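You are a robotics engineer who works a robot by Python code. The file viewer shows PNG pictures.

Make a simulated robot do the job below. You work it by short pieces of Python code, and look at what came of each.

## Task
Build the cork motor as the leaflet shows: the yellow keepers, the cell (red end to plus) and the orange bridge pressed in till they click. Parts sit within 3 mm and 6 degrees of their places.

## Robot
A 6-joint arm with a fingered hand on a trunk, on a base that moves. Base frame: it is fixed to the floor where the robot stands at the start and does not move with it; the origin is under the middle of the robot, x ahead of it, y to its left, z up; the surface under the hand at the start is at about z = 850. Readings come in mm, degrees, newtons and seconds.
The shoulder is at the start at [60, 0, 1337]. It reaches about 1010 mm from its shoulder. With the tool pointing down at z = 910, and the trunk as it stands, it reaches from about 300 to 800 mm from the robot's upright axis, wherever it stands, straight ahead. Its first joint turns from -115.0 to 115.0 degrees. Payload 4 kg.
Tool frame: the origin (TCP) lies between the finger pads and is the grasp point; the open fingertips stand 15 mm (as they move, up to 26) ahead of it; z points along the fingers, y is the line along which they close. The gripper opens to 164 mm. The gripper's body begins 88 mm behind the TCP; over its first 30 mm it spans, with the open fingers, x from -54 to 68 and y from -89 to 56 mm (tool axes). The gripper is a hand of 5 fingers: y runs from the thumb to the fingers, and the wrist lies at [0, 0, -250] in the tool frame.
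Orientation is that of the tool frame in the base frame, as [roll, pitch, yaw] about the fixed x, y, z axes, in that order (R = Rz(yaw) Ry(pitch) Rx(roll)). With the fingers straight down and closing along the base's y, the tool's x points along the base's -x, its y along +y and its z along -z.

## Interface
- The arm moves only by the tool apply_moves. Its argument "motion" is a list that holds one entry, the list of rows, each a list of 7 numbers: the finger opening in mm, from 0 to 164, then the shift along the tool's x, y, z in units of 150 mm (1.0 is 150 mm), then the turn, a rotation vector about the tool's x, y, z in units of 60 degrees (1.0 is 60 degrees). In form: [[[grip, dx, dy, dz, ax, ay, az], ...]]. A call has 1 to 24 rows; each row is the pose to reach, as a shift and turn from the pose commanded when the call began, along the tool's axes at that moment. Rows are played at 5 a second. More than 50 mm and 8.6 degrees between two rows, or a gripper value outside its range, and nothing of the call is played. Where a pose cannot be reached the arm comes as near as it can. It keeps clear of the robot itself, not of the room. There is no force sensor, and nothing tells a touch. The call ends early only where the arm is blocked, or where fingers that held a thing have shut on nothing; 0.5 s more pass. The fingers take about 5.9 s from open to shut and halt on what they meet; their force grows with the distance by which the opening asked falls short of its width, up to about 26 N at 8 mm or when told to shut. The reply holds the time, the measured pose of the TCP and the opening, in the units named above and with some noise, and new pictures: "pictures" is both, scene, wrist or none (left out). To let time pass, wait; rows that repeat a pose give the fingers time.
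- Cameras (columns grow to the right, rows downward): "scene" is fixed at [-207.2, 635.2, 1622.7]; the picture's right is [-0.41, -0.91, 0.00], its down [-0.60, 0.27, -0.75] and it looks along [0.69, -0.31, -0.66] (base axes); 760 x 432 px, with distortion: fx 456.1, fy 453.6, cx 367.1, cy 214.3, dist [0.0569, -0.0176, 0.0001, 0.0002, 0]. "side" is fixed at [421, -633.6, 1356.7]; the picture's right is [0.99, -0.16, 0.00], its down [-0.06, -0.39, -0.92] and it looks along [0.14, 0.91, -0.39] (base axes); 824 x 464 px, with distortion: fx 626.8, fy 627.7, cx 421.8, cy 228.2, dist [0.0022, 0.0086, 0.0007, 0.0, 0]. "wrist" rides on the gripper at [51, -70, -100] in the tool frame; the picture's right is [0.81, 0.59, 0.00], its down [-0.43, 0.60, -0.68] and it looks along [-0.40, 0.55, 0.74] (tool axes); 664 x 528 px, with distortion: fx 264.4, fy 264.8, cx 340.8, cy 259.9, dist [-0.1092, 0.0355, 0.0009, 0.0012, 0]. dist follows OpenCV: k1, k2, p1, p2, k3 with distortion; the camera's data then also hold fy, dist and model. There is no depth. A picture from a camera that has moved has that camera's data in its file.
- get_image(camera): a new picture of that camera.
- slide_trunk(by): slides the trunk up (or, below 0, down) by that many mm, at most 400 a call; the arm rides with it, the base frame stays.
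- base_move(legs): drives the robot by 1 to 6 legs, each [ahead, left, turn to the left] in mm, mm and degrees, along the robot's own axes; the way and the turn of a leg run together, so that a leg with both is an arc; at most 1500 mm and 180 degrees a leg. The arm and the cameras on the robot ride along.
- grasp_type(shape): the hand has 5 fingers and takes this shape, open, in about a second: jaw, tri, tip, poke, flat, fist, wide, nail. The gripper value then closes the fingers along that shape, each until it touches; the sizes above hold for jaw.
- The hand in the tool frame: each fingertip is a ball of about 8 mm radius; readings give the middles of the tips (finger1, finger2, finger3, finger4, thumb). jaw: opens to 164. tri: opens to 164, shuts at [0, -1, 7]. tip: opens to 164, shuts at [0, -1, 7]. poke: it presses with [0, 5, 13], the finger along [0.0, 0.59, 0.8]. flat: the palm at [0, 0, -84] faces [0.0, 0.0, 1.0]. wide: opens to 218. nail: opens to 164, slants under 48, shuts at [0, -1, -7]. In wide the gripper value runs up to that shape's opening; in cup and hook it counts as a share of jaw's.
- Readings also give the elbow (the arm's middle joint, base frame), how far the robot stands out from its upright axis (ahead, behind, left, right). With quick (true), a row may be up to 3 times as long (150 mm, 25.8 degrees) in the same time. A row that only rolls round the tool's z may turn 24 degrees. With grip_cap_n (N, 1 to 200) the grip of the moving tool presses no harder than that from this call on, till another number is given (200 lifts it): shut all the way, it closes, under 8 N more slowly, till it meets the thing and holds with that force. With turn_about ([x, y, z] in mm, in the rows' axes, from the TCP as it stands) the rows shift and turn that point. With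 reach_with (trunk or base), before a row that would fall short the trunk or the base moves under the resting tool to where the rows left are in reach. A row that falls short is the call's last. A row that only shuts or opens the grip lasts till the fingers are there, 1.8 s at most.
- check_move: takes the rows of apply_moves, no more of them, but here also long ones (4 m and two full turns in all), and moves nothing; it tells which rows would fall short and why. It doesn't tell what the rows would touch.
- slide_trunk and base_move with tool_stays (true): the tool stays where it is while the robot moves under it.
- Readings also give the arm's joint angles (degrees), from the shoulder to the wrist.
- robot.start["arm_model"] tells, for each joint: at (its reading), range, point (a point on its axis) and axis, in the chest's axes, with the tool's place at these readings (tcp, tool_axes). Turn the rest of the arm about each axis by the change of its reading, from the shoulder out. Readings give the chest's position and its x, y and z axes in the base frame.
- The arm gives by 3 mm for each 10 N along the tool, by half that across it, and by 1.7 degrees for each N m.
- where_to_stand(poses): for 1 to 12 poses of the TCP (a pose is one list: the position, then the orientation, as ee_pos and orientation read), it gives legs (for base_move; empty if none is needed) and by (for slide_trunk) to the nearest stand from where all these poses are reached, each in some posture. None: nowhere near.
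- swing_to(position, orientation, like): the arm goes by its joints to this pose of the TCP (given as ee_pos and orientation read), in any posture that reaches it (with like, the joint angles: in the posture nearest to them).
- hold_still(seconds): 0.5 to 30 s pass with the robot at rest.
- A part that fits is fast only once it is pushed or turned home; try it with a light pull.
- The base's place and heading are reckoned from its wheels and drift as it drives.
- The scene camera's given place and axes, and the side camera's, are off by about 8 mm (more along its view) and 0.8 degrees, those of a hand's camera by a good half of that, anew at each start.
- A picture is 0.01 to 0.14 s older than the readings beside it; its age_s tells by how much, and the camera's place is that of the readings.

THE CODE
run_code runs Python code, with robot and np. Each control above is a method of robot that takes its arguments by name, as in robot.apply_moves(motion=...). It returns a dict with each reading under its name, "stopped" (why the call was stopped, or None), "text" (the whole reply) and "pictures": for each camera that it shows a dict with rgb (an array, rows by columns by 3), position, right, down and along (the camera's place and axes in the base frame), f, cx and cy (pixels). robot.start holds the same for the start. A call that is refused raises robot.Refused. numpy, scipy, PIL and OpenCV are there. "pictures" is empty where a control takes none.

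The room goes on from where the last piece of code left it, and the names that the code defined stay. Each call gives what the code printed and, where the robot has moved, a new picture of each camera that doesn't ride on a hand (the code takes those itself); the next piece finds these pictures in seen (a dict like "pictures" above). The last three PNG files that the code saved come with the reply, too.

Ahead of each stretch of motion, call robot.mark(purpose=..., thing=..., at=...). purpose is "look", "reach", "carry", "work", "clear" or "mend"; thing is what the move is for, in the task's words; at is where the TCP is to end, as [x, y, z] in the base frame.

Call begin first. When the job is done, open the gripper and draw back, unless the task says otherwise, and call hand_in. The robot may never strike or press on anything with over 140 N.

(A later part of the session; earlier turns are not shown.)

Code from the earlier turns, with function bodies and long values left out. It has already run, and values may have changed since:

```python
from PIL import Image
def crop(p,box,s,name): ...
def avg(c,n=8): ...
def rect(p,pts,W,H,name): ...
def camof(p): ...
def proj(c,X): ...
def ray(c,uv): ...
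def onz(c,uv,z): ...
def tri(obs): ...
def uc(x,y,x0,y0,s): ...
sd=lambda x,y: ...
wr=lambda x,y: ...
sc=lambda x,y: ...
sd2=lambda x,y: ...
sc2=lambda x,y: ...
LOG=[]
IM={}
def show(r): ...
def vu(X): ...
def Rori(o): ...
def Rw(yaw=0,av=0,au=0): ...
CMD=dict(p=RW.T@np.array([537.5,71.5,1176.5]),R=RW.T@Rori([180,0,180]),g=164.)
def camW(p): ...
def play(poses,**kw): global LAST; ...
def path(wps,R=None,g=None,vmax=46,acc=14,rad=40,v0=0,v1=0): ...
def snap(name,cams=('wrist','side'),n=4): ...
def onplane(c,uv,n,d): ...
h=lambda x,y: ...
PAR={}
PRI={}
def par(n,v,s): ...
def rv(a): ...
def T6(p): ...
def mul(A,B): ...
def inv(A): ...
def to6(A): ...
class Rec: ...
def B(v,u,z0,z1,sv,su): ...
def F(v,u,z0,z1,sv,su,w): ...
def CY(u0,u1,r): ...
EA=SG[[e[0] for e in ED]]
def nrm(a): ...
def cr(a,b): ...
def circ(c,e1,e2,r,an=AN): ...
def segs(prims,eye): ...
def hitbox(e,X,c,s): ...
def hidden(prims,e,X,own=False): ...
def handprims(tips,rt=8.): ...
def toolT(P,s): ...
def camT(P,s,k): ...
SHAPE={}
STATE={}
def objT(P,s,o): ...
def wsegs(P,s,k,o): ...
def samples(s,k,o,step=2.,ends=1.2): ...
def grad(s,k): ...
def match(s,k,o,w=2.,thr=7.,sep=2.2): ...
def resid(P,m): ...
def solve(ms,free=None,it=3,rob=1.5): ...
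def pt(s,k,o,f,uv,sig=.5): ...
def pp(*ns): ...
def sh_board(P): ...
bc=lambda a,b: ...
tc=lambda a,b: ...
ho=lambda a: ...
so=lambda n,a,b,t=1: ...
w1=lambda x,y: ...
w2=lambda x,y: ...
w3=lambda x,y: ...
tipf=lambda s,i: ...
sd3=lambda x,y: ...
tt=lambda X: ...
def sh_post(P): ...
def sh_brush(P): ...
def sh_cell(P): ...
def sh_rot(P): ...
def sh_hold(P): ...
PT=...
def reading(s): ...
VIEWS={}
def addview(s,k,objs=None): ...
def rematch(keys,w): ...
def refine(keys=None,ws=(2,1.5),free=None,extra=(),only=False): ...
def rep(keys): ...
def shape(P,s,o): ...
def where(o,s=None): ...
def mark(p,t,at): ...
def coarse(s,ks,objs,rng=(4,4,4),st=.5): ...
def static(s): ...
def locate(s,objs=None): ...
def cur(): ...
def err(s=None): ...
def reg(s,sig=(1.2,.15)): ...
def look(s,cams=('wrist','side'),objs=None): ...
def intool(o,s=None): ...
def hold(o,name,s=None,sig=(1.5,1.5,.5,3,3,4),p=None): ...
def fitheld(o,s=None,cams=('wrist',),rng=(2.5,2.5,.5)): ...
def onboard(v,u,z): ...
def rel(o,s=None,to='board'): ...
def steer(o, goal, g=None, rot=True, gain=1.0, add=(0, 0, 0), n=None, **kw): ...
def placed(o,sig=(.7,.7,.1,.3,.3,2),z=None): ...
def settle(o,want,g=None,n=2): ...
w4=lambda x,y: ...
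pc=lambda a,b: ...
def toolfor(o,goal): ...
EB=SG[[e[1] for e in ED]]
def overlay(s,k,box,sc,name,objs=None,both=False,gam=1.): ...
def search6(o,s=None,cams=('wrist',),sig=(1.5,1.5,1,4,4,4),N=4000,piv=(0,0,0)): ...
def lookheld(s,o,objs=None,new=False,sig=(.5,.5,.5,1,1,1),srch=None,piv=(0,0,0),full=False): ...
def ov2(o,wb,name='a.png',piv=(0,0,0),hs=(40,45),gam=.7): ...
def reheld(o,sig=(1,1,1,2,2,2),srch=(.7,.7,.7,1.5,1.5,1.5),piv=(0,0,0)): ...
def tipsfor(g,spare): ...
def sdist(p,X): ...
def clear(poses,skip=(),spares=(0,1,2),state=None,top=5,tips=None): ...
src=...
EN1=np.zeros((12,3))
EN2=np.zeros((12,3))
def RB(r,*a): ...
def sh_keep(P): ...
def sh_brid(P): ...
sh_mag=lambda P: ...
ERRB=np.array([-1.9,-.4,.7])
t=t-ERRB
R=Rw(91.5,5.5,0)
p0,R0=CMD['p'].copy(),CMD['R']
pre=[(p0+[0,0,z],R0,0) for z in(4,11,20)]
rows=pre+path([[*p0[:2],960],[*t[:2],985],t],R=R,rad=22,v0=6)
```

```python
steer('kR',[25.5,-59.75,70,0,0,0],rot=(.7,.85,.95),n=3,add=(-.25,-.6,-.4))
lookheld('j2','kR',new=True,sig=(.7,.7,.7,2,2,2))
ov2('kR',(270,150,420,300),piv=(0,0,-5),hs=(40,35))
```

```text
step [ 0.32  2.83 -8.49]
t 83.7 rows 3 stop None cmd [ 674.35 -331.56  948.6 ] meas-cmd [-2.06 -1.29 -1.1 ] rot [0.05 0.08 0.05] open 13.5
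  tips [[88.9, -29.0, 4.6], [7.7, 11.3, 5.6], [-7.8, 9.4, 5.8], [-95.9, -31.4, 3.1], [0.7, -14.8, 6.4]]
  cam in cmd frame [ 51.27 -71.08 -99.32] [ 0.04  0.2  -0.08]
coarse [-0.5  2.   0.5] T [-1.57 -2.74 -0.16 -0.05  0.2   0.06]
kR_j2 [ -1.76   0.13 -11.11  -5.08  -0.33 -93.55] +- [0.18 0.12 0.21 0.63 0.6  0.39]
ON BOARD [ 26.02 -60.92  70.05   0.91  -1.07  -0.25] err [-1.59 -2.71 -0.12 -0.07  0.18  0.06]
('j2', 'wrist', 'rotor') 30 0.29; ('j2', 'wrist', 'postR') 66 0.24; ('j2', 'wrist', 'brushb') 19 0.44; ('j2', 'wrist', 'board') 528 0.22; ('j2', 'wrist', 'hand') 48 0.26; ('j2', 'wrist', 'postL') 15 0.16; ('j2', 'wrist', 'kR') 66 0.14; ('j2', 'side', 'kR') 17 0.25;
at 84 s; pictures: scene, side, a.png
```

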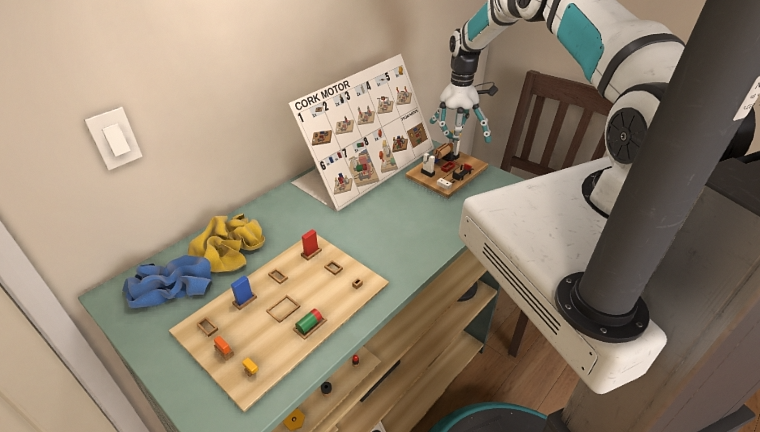

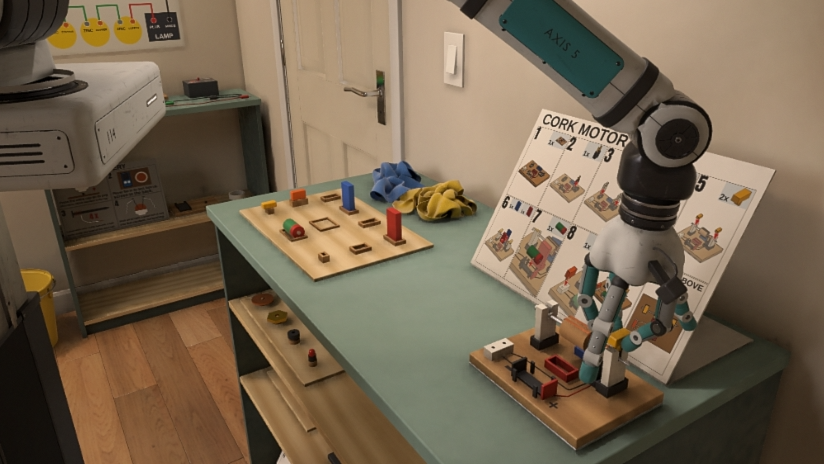

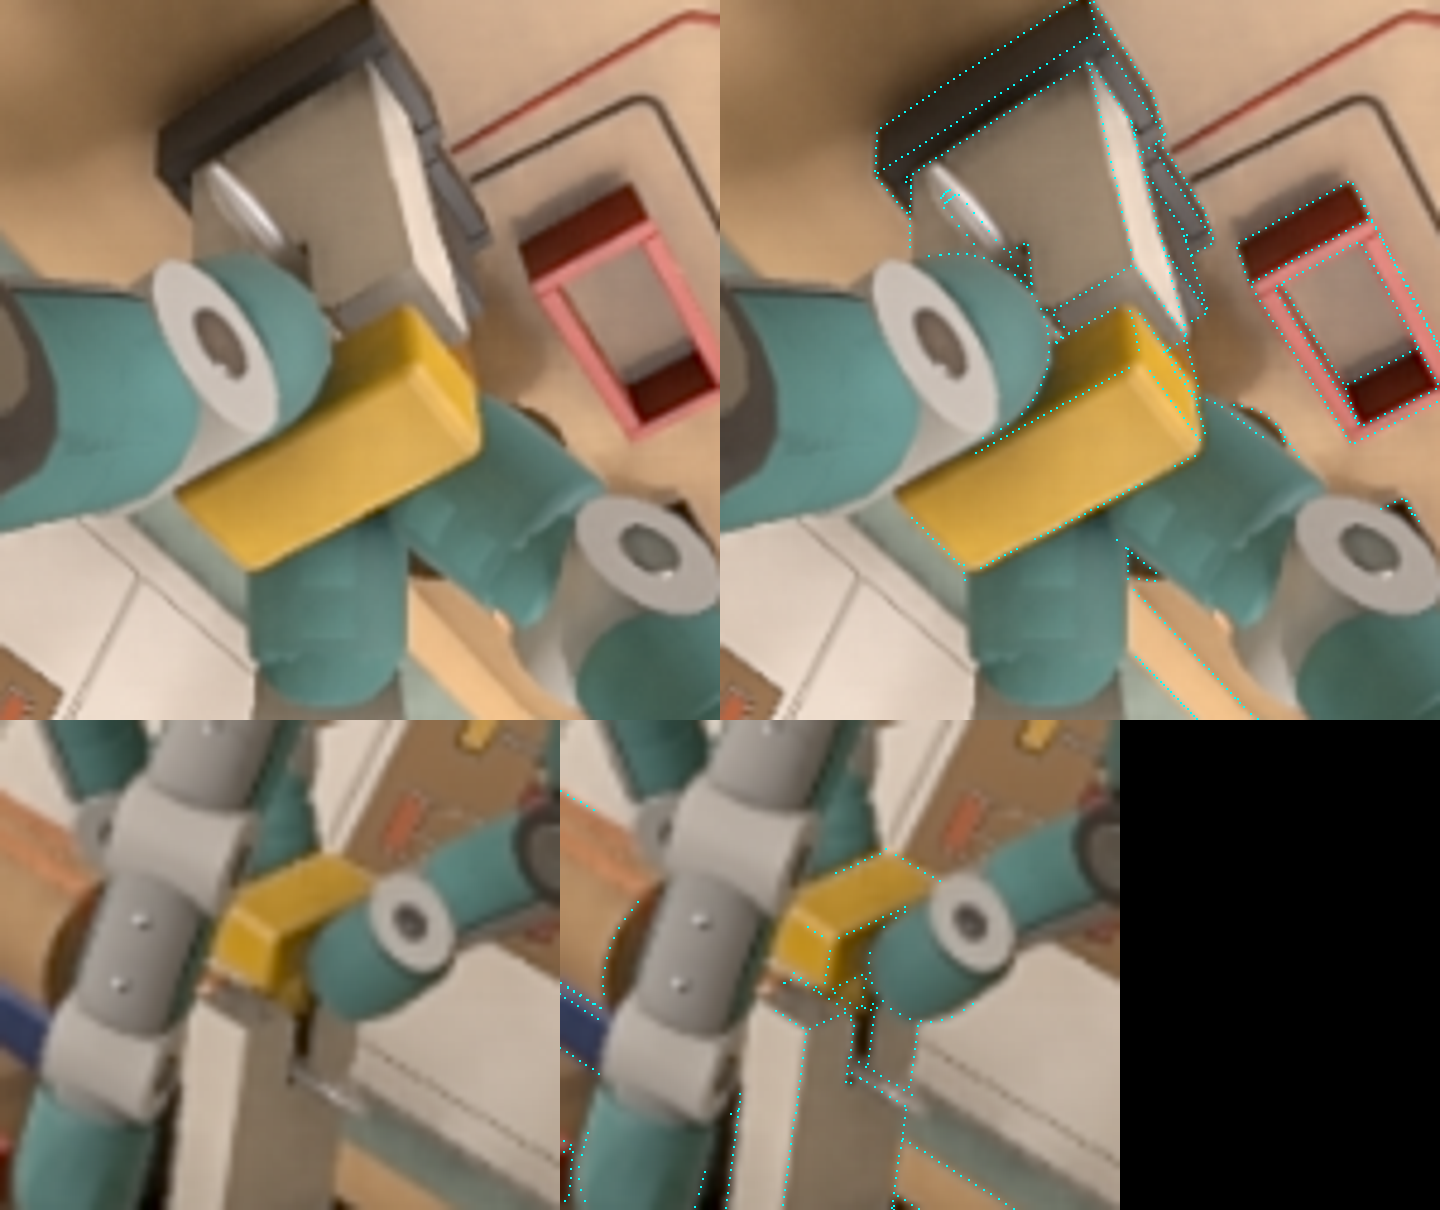

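```python
mark('work','yellow keeper',CMD['p']-[0,0,10])
steer('kR',[25.55,-59.75,63.5,0,0,0],rot=False,n=3,add=(.1,-.25,0))
lookheld('j3','kR',new=True,sig=(.7,.7,1,3,3,3))
ov2('kR',(270,150,420,300),piv=(0,0,-5),hs=(40,35))
```

```text
step [-0.48  1.17 -6.55]
t 84.6 rows 3 stop None cmd [ 673.97 -330.64  942.04] meas-cmd [-1.52 -1.84  0.96] rot [0.05 0.08 0.05] open 13.5
  tips [[88.9, -29.0, 4.6], [7.7, 11.3, 5.6], [-7.8, 9.4, 5.8], [-95.9, -31.4, 3.1], [0.7, -14.8, 6.4]]
  cam in cmd frame [  51.86  -70.84 -100.13] [-0.1   0.12 -0.07]
coarse [-1.   2.  -0.5] T [-1.23 -2.57  0.26  0.03  0.06 -0.06]
kR_j3 [ -3.56   1.55  -8.98  -9.42  -1.03 -93.88] +- [0.23 0.12 0.26 0.87 0.76 0.64]
ON BOARD [ 24.81 -61.85  65.93  -1.22  -4.42  -0.9 ] err [-1.23 -2.54  0.26  0.01  0.07 -0.06]
('j3', 'wrist', 'rotor') 25 0.27; ('j3', 'wrist', 'postR') 61 0.22; ('j3', 'wrist', 'brushb') 13 0.36; ('j3', 'wrist', 'board') 510 0.26; ('j3', 'wrist', 'hand') 43 0.27; ('j3', 'wrist', 'postL') 17 0.22; ('j3', 'wrist', 'kR') 58 0.28; ('j3', 'side', 'kR') 19 0.22;
at 85 s; pictures: scene, side, a.png
```

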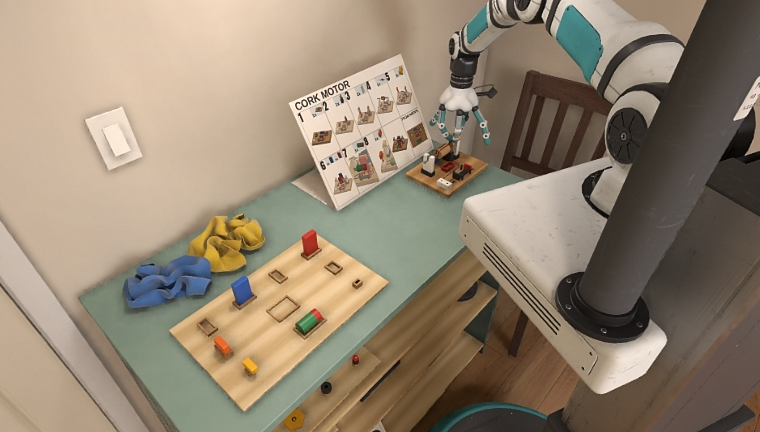

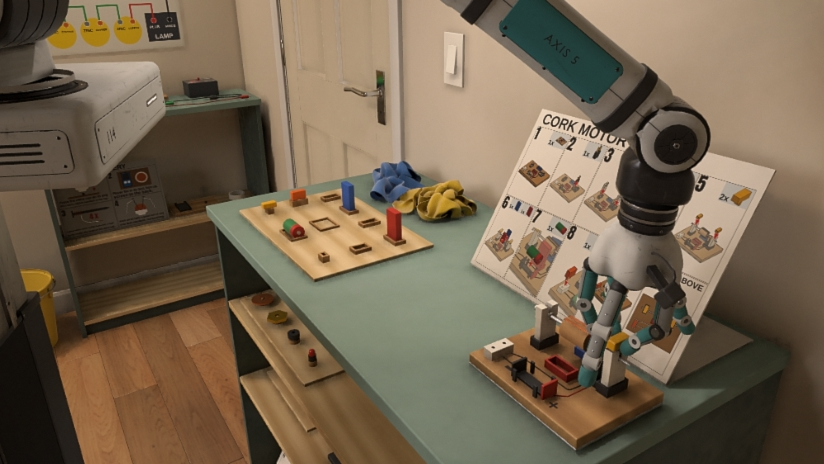

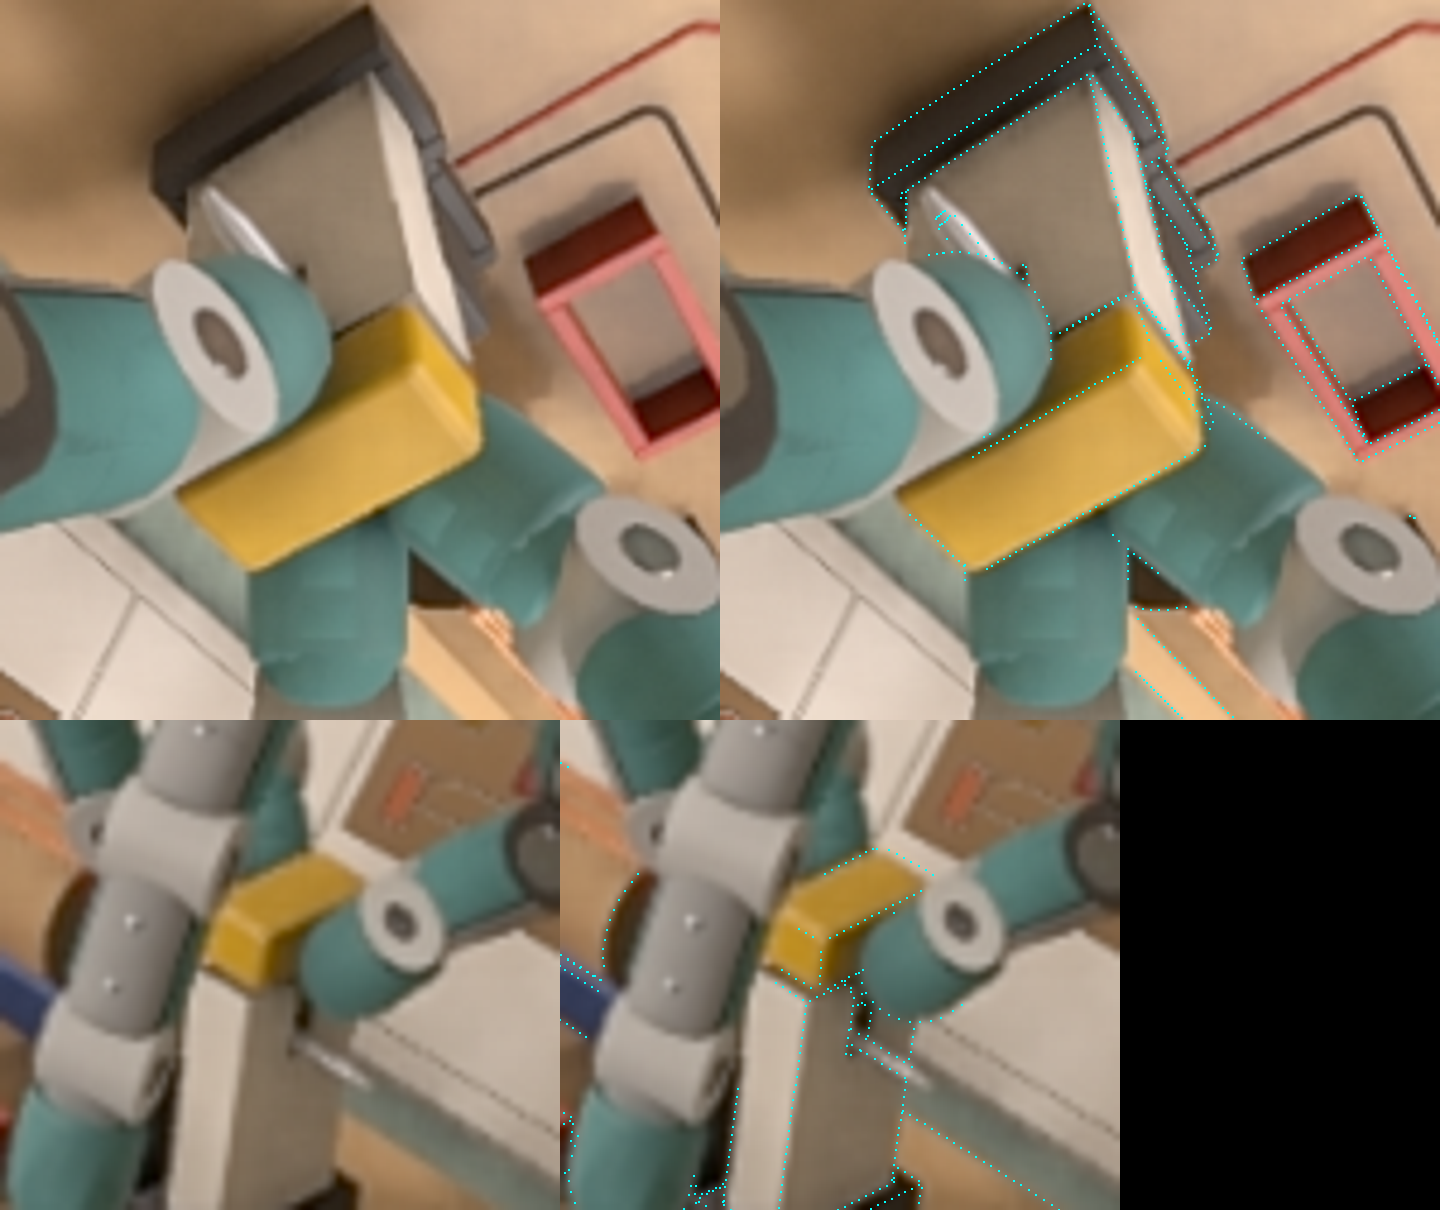

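```python
STATE['kR']=('tool','kR_j2'); IM['j3']['state']['kR']=STATE['kR']; rematch([('j3','wrist'),('j3','side')],1.2); print(rel('kR'))
p=CMD['p'].copy(); R=CMD['R']
play([(p+[-.2,.05,-z],R,0) for z in(1.5,3,4.5,5.5)],grip_cap_n=22)
def lookheld(s,o,objs=None,new=False,sig=(.5,.5,.5,1,1,1),srch=None,piv=(0,0,0),full=False):
    if new: n=o+'_'+s; par(n,PAR[STATE[o][1]],sig); STATE[o]=('tool',n)
    objs=objs or [q for q,(f,n) in STATE.items() if q=='board' or f=='board']
    look(s,objs=objs)
    if new:
        if srch: search6(o,cams=('wrist','side'),sig=srch,piv=piv)
        fitheld(o,cams=('wrist','side'),rng=None)
    else:
        addview(s,'side',[o]);VIEWS[(s,'wrist')].append(o);refine([(s,'wrist'),(s,'side')],ws=(1.5,1.2),free=['T_'+s,'F_'+s],only=True)
    if full: refine([(s,'wrist'),(s,'side')],ws=(1.5,1.2),extra=PT)
    print('ON BOARD',rel(o),'err',err()); rep([(s,'wrist'),(s,'side')])
def look(s,cams=('wrist','side'),objs=None):
    snap(s,cams); reg(s); PAR['T_'+s][:3]=LOG[-1]['pm']-CMD['p']-PAR['glob'][:3]; PRI['T_'+s][1][:]=[2,2,4,.25,.25,.25]; locate(s,objs)
lookheld('j4','kR',new=True,sig=(.7,.7,1,3,3,3))
ov2('kR',(270,150,420,300),piv=(0,0,-5),hs=(40,35))
```

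```text
[ 26.04 -59.83  63.88   0.99  -1.19  -0.38]
t 85.6 rows 4 stop None cmd [ 673.77 -330.59  936.54] meas-cmd [-3.3  -2.46  2.26] rot [-0.35  0.05  0.07] open 14.1
  tips [[88.9, -29.0, 4.6], [7.7, 11.3, 5.6], [-7.0, 9.6, 6.0], [-95.9, -31.4, 3.1], [-0.4, -13.4, 4.6]]
  cam in cmd frame [  51.9   -71.94 -103.82] [ 0.07  0.04 -0.1 ]
coarse [-2.   1.5 -1. ] T [-1.28 -3.65  3.24 -0.15 -0.02  0.02]
kR_j4 [ -1.32   0.22 -10.15  -6.71   0.41 -92.59] +- [0.18 0.14 0.22 0.64 0.57 0.4 ]
ON BOARD [ 25.7  -60.5   62.32  -0.63  -1.93   0.63] err [-1.29 -3.61  3.22 -0.15 -0.03  0.02]
('j4', 'wrist', 'rotor') 24 0.26; ('j4', 'wrist', 'postR') 55 0.43; ('j4', 'wrist', 'brushb') 14 0.25; ('j4', 'wrist', 'board') 504 0.23; ('j4', 'wrist', 'hand') 39 0.26; ('j4', 'wrist', 'postL') 19 0.17; ('j4', 'wrist', 'kR') 61 0.11; ('j4', 'side', 'kR') 14 0.26;
at 86 s; pictures: scene, side, a.png
```

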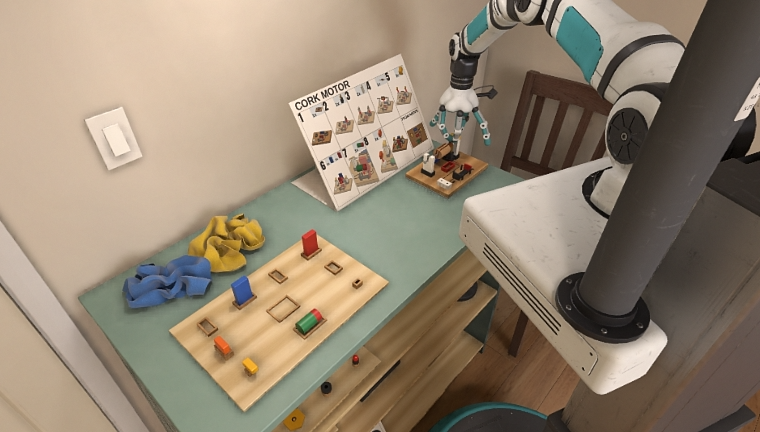

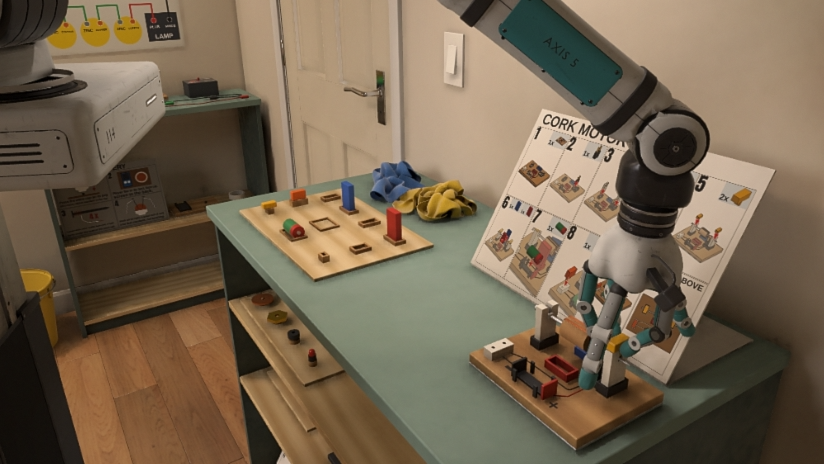

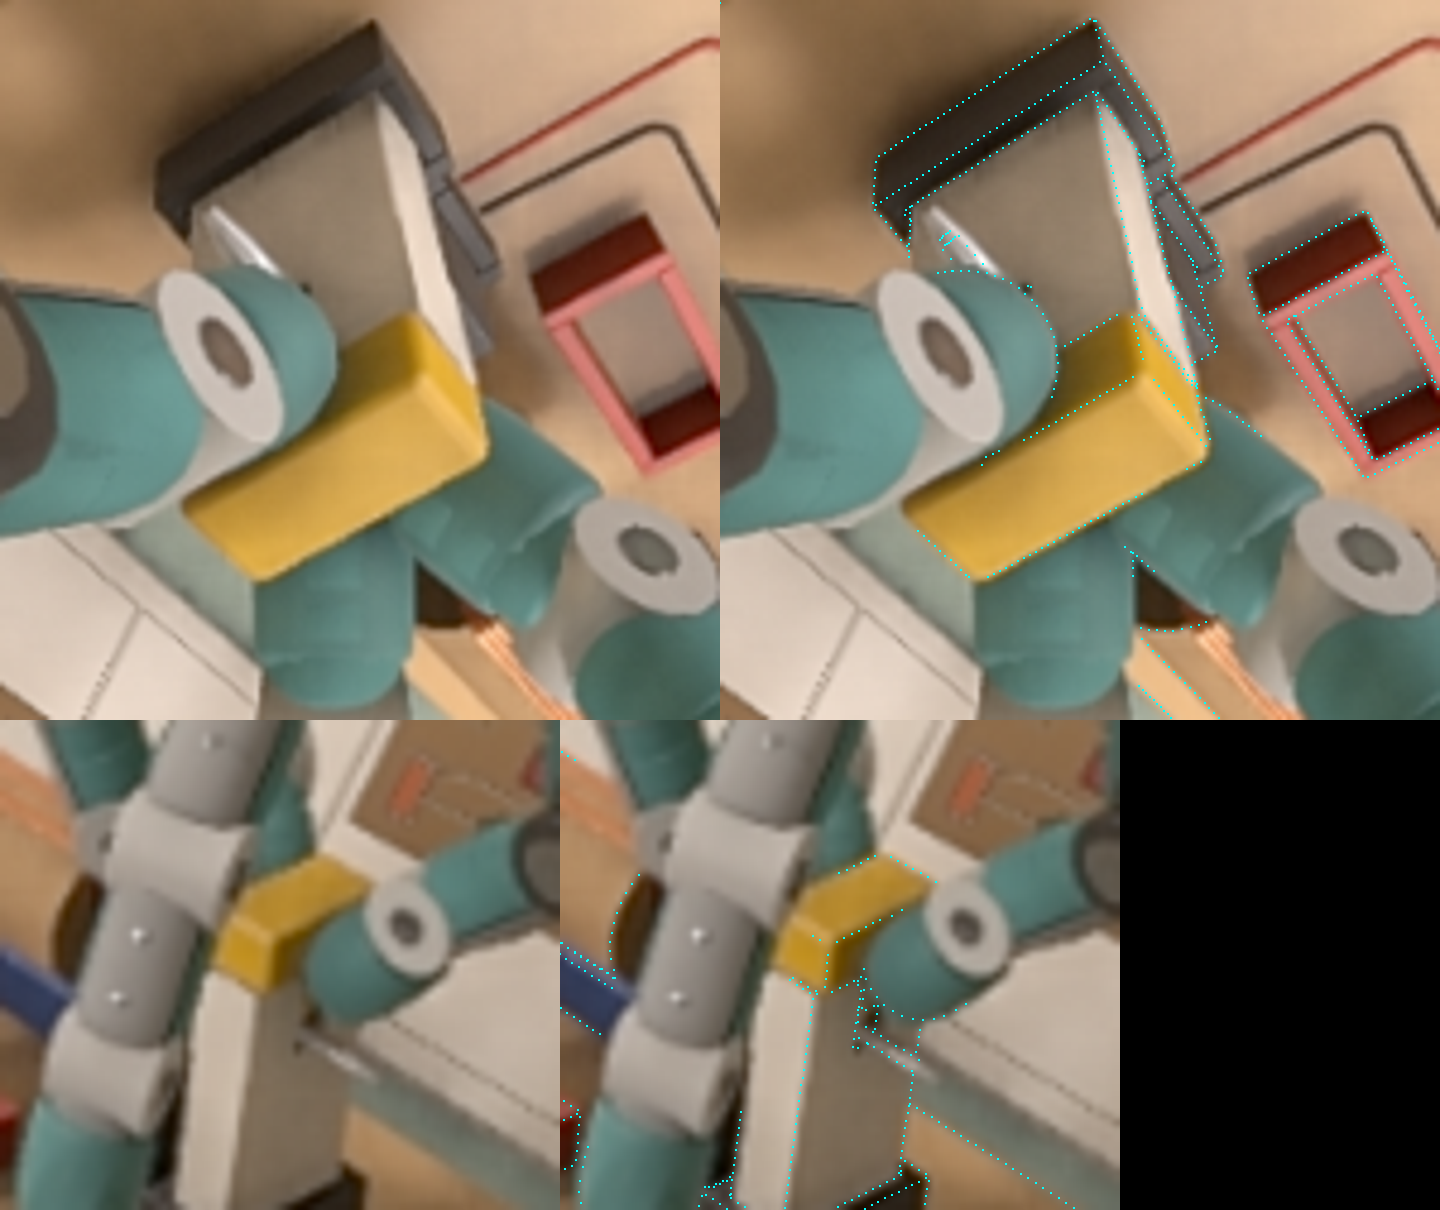

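```python
p=CMD['p'].copy(); R=CMD['R']
play([(p+[0,.5*z/2.6,-z],R,0) for z in(1.3,2.6)])
lookheld('j5','kR',new=True,sig=(.7,.7,1,3,3,3))
def strip(snaps,k,box,sc,name,gam=.7):
    ims=[Image.fromarray((255*(IM[s][k]['rgbf']/255)**gam).astype(np.uint8)).crop(box).resize((int((box[2]-box[0])*sc),int((box[3]-box[1])*sc)),Image.BICUBIC) for s in snaps]
    z=Image.new('RGB',(sum(i.width for i in ims),ims[0].height))
    for j,i in enumerate(ims): z.paste(i,(j*i.width,0))
    z.save(name)
strip(['j3','j4','j5'],'side',(595,325,640,400),11,'a.png')
```

```text
t 86.3 rows 2 stop None cmd [ 673.77 -330.09  933.94] meas-cmd [-1.36 -2.48  5.16] rot [-0.34 -0.05 -0.03] open 14.3
  tips [[88.9, -29.0, 4.6], [7.7, 11.3, 5.6], [-7.0, 9.6, 6.0], [-95.9, -31.4, 3.1], [-0.4, -13.4, 4.6]]
  cam in cmd frame [  50.77  -70.59 -105.57] [ 0.3  -0.08  0.01]
coarse [-0.5  1.   0. ] T [-1.22 -3.45  5.39 -0.26 -0.06 -0.04]
kR_j5 [ -1.23   0.16  -9.98  -7.45   1.31 -92.2 ] +- [0.18 0.13 0.22 0.61 0.56 0.39]
ON BOARD [ 25.85 -59.75  62.09  -1.8   -1.91   0.96] err [-1.22 -3.42  5.41 -0.28 -0.07 -0.04]
('j5', 'wrist', 'rotor') 24 0.27; ('j5', 'wrist', 'postR') 58 0.34; ('j5', 'wrist', 'brushb') 19 0.31; ('j5', 'wrist', 'board') 503 0.26; ('j5', 'wrist', 'hand') 41 0.22; ('j5', 'wrist', 'postL') 20 0.19; ('j5', 'wrist', 'kR') 65 0.13; ('j5', 'side', 'kR') 16 0.17;
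at 86 s; pictures: scene, side, a.png
```

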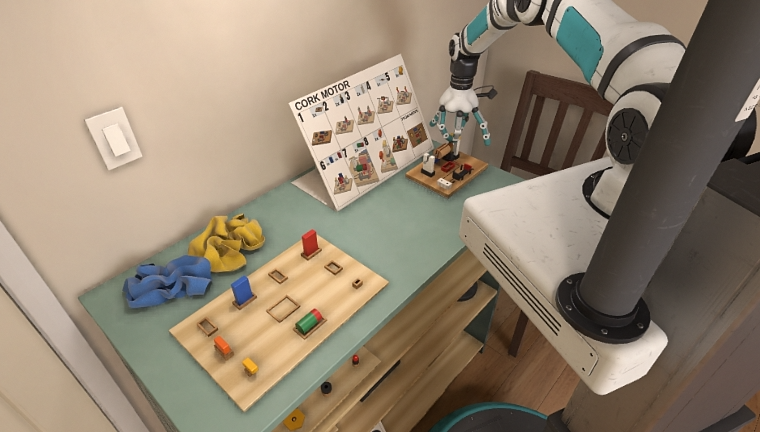

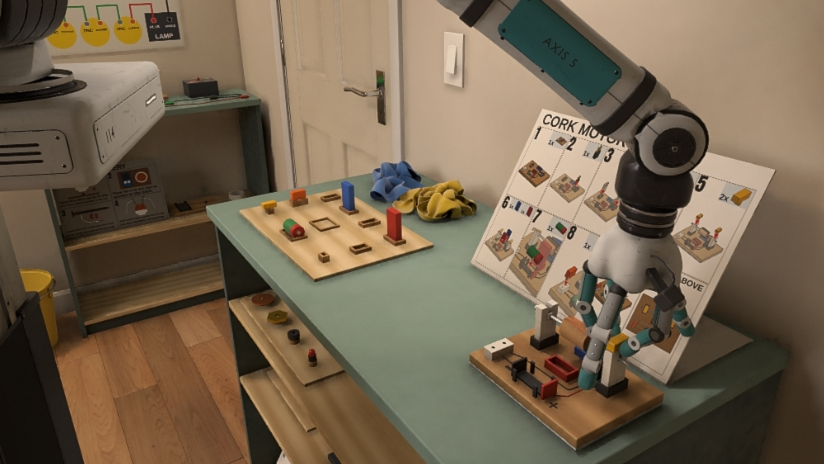

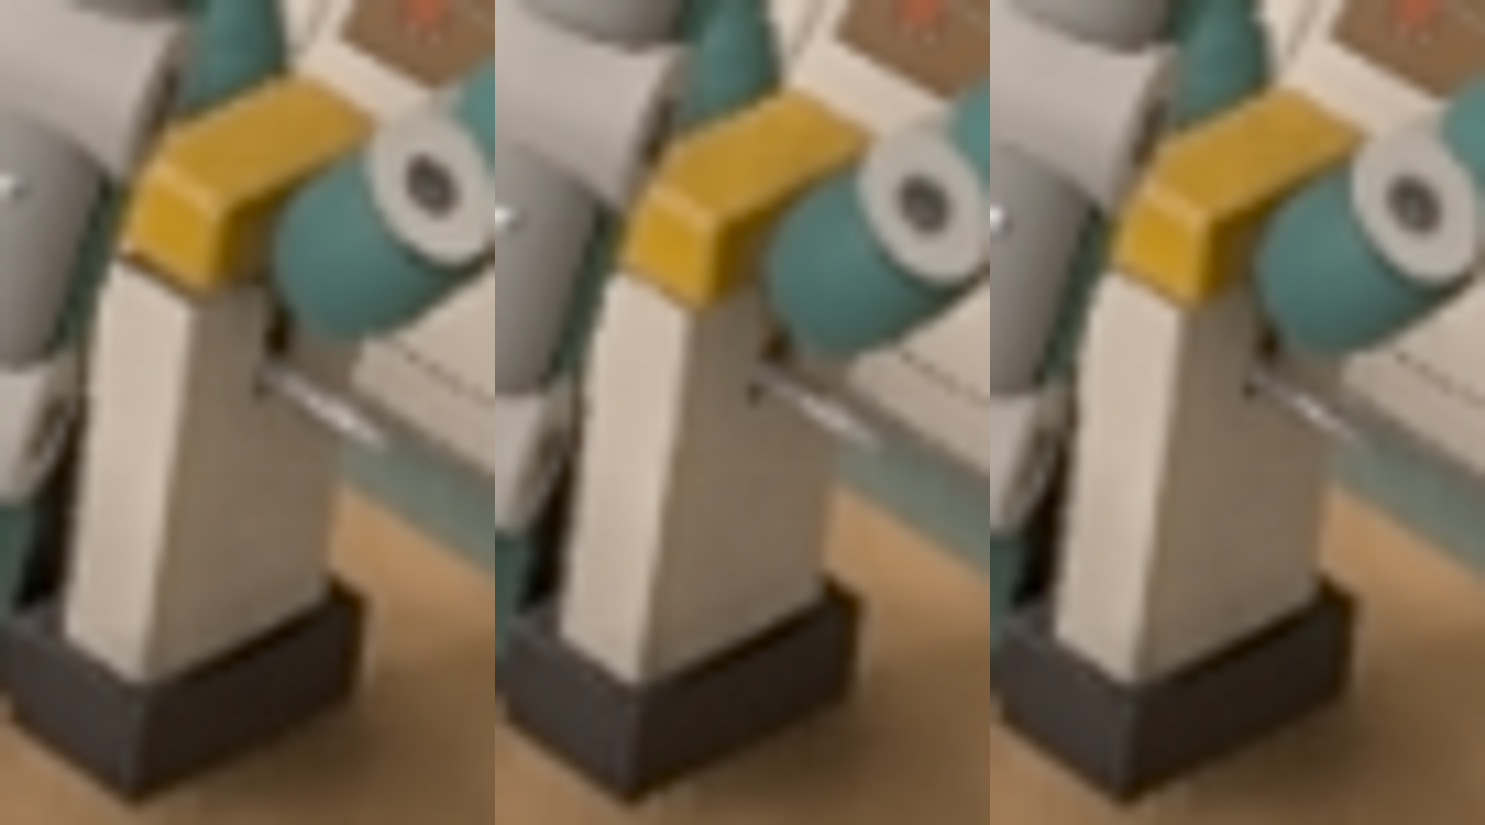

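```python
p=CMD['p'].copy(); R=CMD['R']
play([(p+[0,-.5*z/8.5,z],R,0) for z in(3.5,6.5,8.5)])
lookheld('j6','kR',objs=['board','brushb','postL'],new=True,sig=(.7,.7,1,3,3,3))
strip(['j3','j5','j6'],'side',(595,325,640,400),11,'a.png'); strip(['j3','j5','j6'],'wrist',(295,145,390,280),5,'b.png')
```

```text
t 87.3 rows 3 stop None cmd [ 673.77 -330.59  942.44] meas-cmd [-1.5  -2.57  0.36] rot [-0.15  0.07  0.06] open 14.0
  tips [[88.9, -29.0, 4.6], [7.7, 11.3, 5.6], [-7.0, 9.6, 6.0], [-95.9, -31.4, 3.1], [-0.4, -13.4, 4.6]]
  cam in cmd frame [  52.43  -70.9  -101.42] [ 0.04  0.06 -0.11]
coarse [-0.5  1.  -0.5] T [-1.23 -3.26  0.69 -0.08  0.11  0.02]
kR_j6 [ -1.63   0.19 -10.61 -11.09   5.18 -92.1 ] +- [0.2  0.15 0.25 0.58 0.59 0.44]
ON BOARD [ 25.76 -60.37  65.18  -6.37  -1.74   1.03] err [-1.24 -3.22  0.66 -0.09  0.1   0.02]
('j6', 'wrist', 'brushb') 16 0.31; ('j6', 'wrist', 'board') 506 0.25; ('j6', 'wrist', 'hand') 43 0.34; ('j6', 'wrist', 'postL') 17 0.11; ('j6', 'wrist', 'kR') 63 0.20; ('j6', 'side', 'kR') 14 0.16;
at 87 s; pictures: scene, side, a.png, b.png
```

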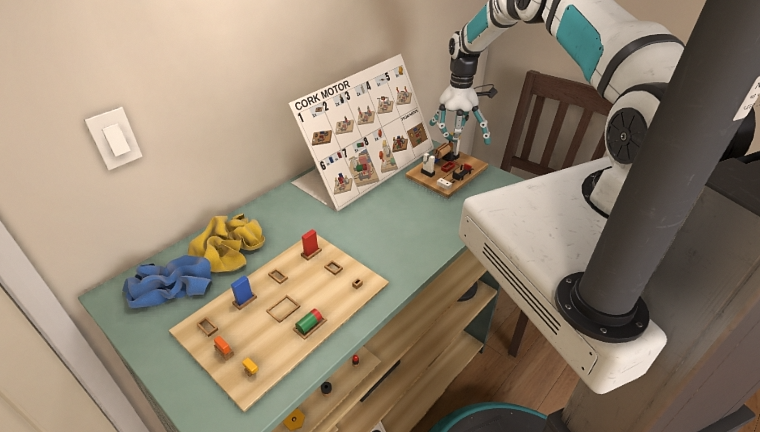

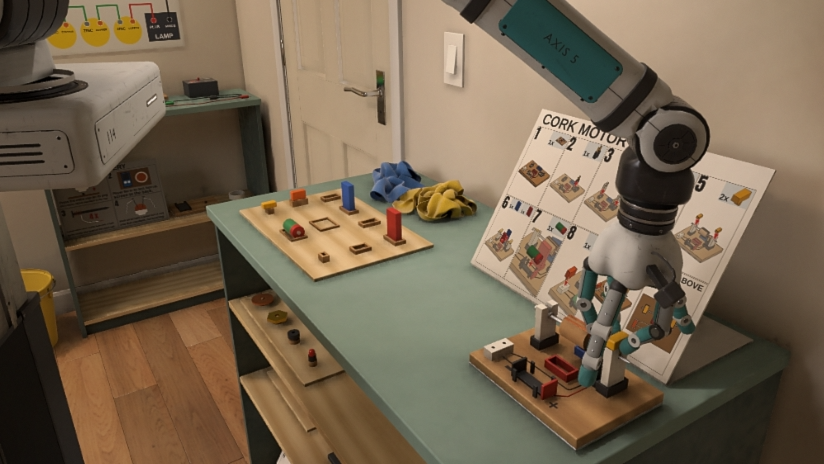

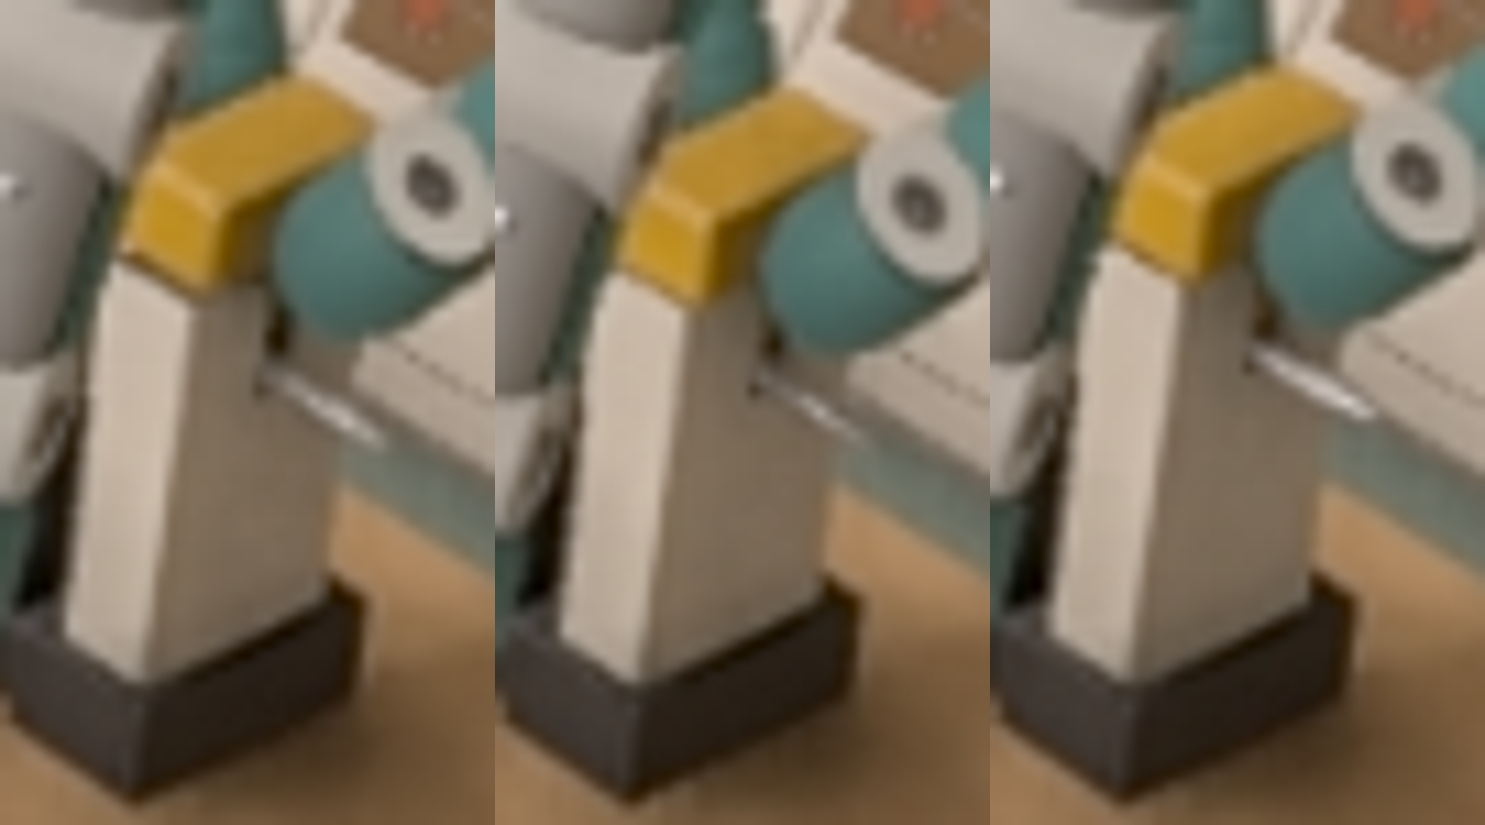

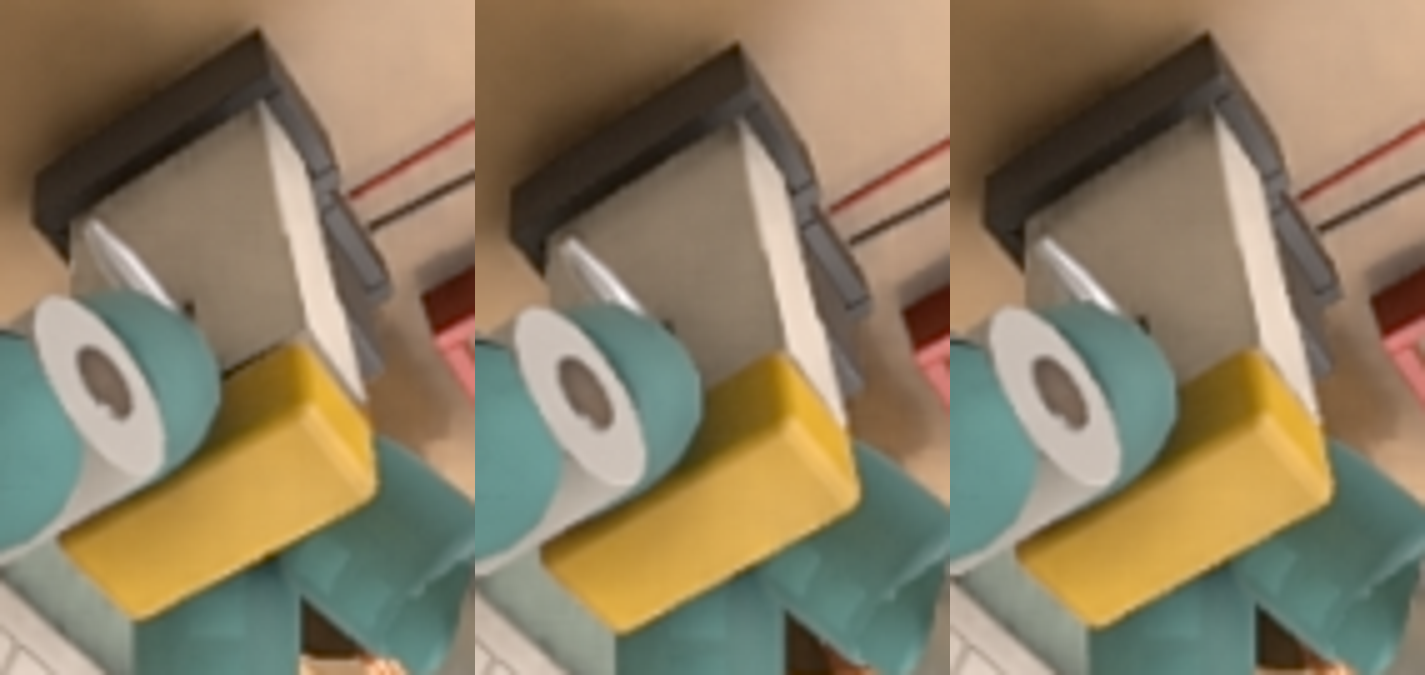

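```python
p=CMD['p'].copy(); R=CMD['R']
play([(p+[-.1,.2,-2],R,0),(p+[-.2,.4,-4],R,0)])
mark('clear','yellow keeper',[*CMD['p'][:2],985])
play([(CMD['p'],R,32)])
par('kR_P',[0,0,61.9,0,0,0],[1,1,1,1.5,1.5,2]); STATE['kR']=('postR','kR_P')
for o in('postR','rotor','postL'): n=o+'_Pk1'; par(n,PAR[STATE[o][1]],PRI[STATE[o][1]][1]); STATE[o]=('board',n)
PRI['postR_Pk1'][1][2:5]=.7
b=where('kL'); tgt=b[:3]+[0,1.2,11.5]; ERRT=np.array([-2.8,-1.2,.6]); print(b)
rows=path([[*CMD['p'][:2],992],[*(tgt-ERRT)[:2],950],tgt-ERRT+[0,0,7]],R=Rw(91.5),g=32,rad=22,vmax=48)
print(len(rows),clear(rows,spares=(0,1),top=8))
mark('reach','yellow keeper',tgt)
play(rows)
look('k1',('wrist','side','scene'),objs=['tray','hold','kL','bridge','cellb','blue'])
ONB=['board','brushb','postR','postL','rotor','kR']
addview('k1','side',ONB+['hand']); refine([('k1','wrist'),('k1','side')],ws=(3,2,1.5,1.2),extra=PT)
pp('keep','kL0',*[STATE[o][1] for o in ONB]); print(intool('kL'),err())
overlay('k1','wrist',(200,80,540,340),3.5,'a.png'); overlay('k1','side',(500,280,660,420),7,'b.png')
```

```text
t 88.1 rows 2 stop None cmd [ 673.57 -330.19  938.44] meas-cmd [-1.13 -2.07  1.56] rot [-0.15  0.07  0.06] open 14.0
  tips [[88.9, -29.0, 4.6], [7.7, 11.3, 5.6], [-7.0, 9.6, 6.0], [-95.9, -31.4, 3.1], [-0.4, -13.4, 4.6]]
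t 89.6 rows 1 stop None cmd [ 673.57 -330.19  938.44] meas-cmd [-2.05 -2.44  0.96] rot [-0.16  0.17  0.06] open 31.5
  tips [[110.3, -36.2, -7.9], [14.1, 19.4, 5.8], [-14.1, 19.8, 6.9], [-107.4, -34.5, -5.7], [0.0, -24.2, 7.1]]
[525.52 493.85 870.63  -0.03  -0.09   0.88]
23 [('hold', (8.4, 'f2', 2)), ('postR', (8.7, 'th', 2)), ('kR', (9.3, 'th', 2)), ('leaflet', (11.1, 'f4', 2)), ('kL', (11.4, 'th', 2)), ('rotor', (12.6, 'f3', 2)), ('tray', (16.1, 'th', 2)), ('brushb', (16.1, 'f3', 2))]
t 94.6 rows 23 stop None cmd [528.32 496.25 888.53] meas-cmd [-3.29 -0.27 -0.23] rot [-0.31  0.29  0.2 ] open 31.6
  tips [[112.1, -37.0, -11.4], [14.1, 19.4, 5.8], [-14.1, 19.8, 6.9], [-111.9, -35.1, -10.3], [0.0, -24.0, 6.0]]
  cam in cmd frame [  52.1   -70.14 -100.57] [ 0.2   0.1  -0.36]
coarse [-1.   1.5 -0.5] T [-2.27 -1.51 -0.19 -0.28  0.32  0.27]
keep [29.74 13.98 11.43  3.99 10.23  9.17] +- [0.05 0.08 0.09 0.26 0.25 0.24]
kL0 [-73.96 139.91  13.53  -0.    -0.01  -1.29] +- [0.11 0.14 0.19 0.05 0.05 0.39]
board [ 645.33 -274.46  867.33    0.03    0.02    0.74] +- [0.15 0.14 0.17 0.02 0.03 0.02]
brushb_Pb4 [ 25.33 -38.48  -0.15   0.07  -0.72   0.4 ] +- [0.06 0.06 0.07 0.09 0.08 0.11]
postR_Pk1 [ 25.27 -59.63  -0.22  -0.04   0.14  -0.15] +- [0.52 0.43 0.48 0.41 0.43 0.59]
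postL_Pk1 [25.97 60.28 -0.03 -0.15 -0.15 -0.08] +- [0.31 0.31 0.1  0.25 0.25 0.69]
rotor_Pk1 [25.74  0.52 47.87  0.13  0.    0.35] +- [0.39 0.35 0.32 0.13 0.   0.17]
kR_P [ 0.25 -0.15 61.97 -2.73 -2.19  1.7 ] +- [0.69 0.53 0.55 0.95 0.73 0.87]
[ -0.84   0.37 -17.76  -0.14  -0.53 -91.38] [-2.37 -1.44 -0.22 -0.28  0.3   0.28]
at 95 s; pictures: scene, side, a.png, b.png
```

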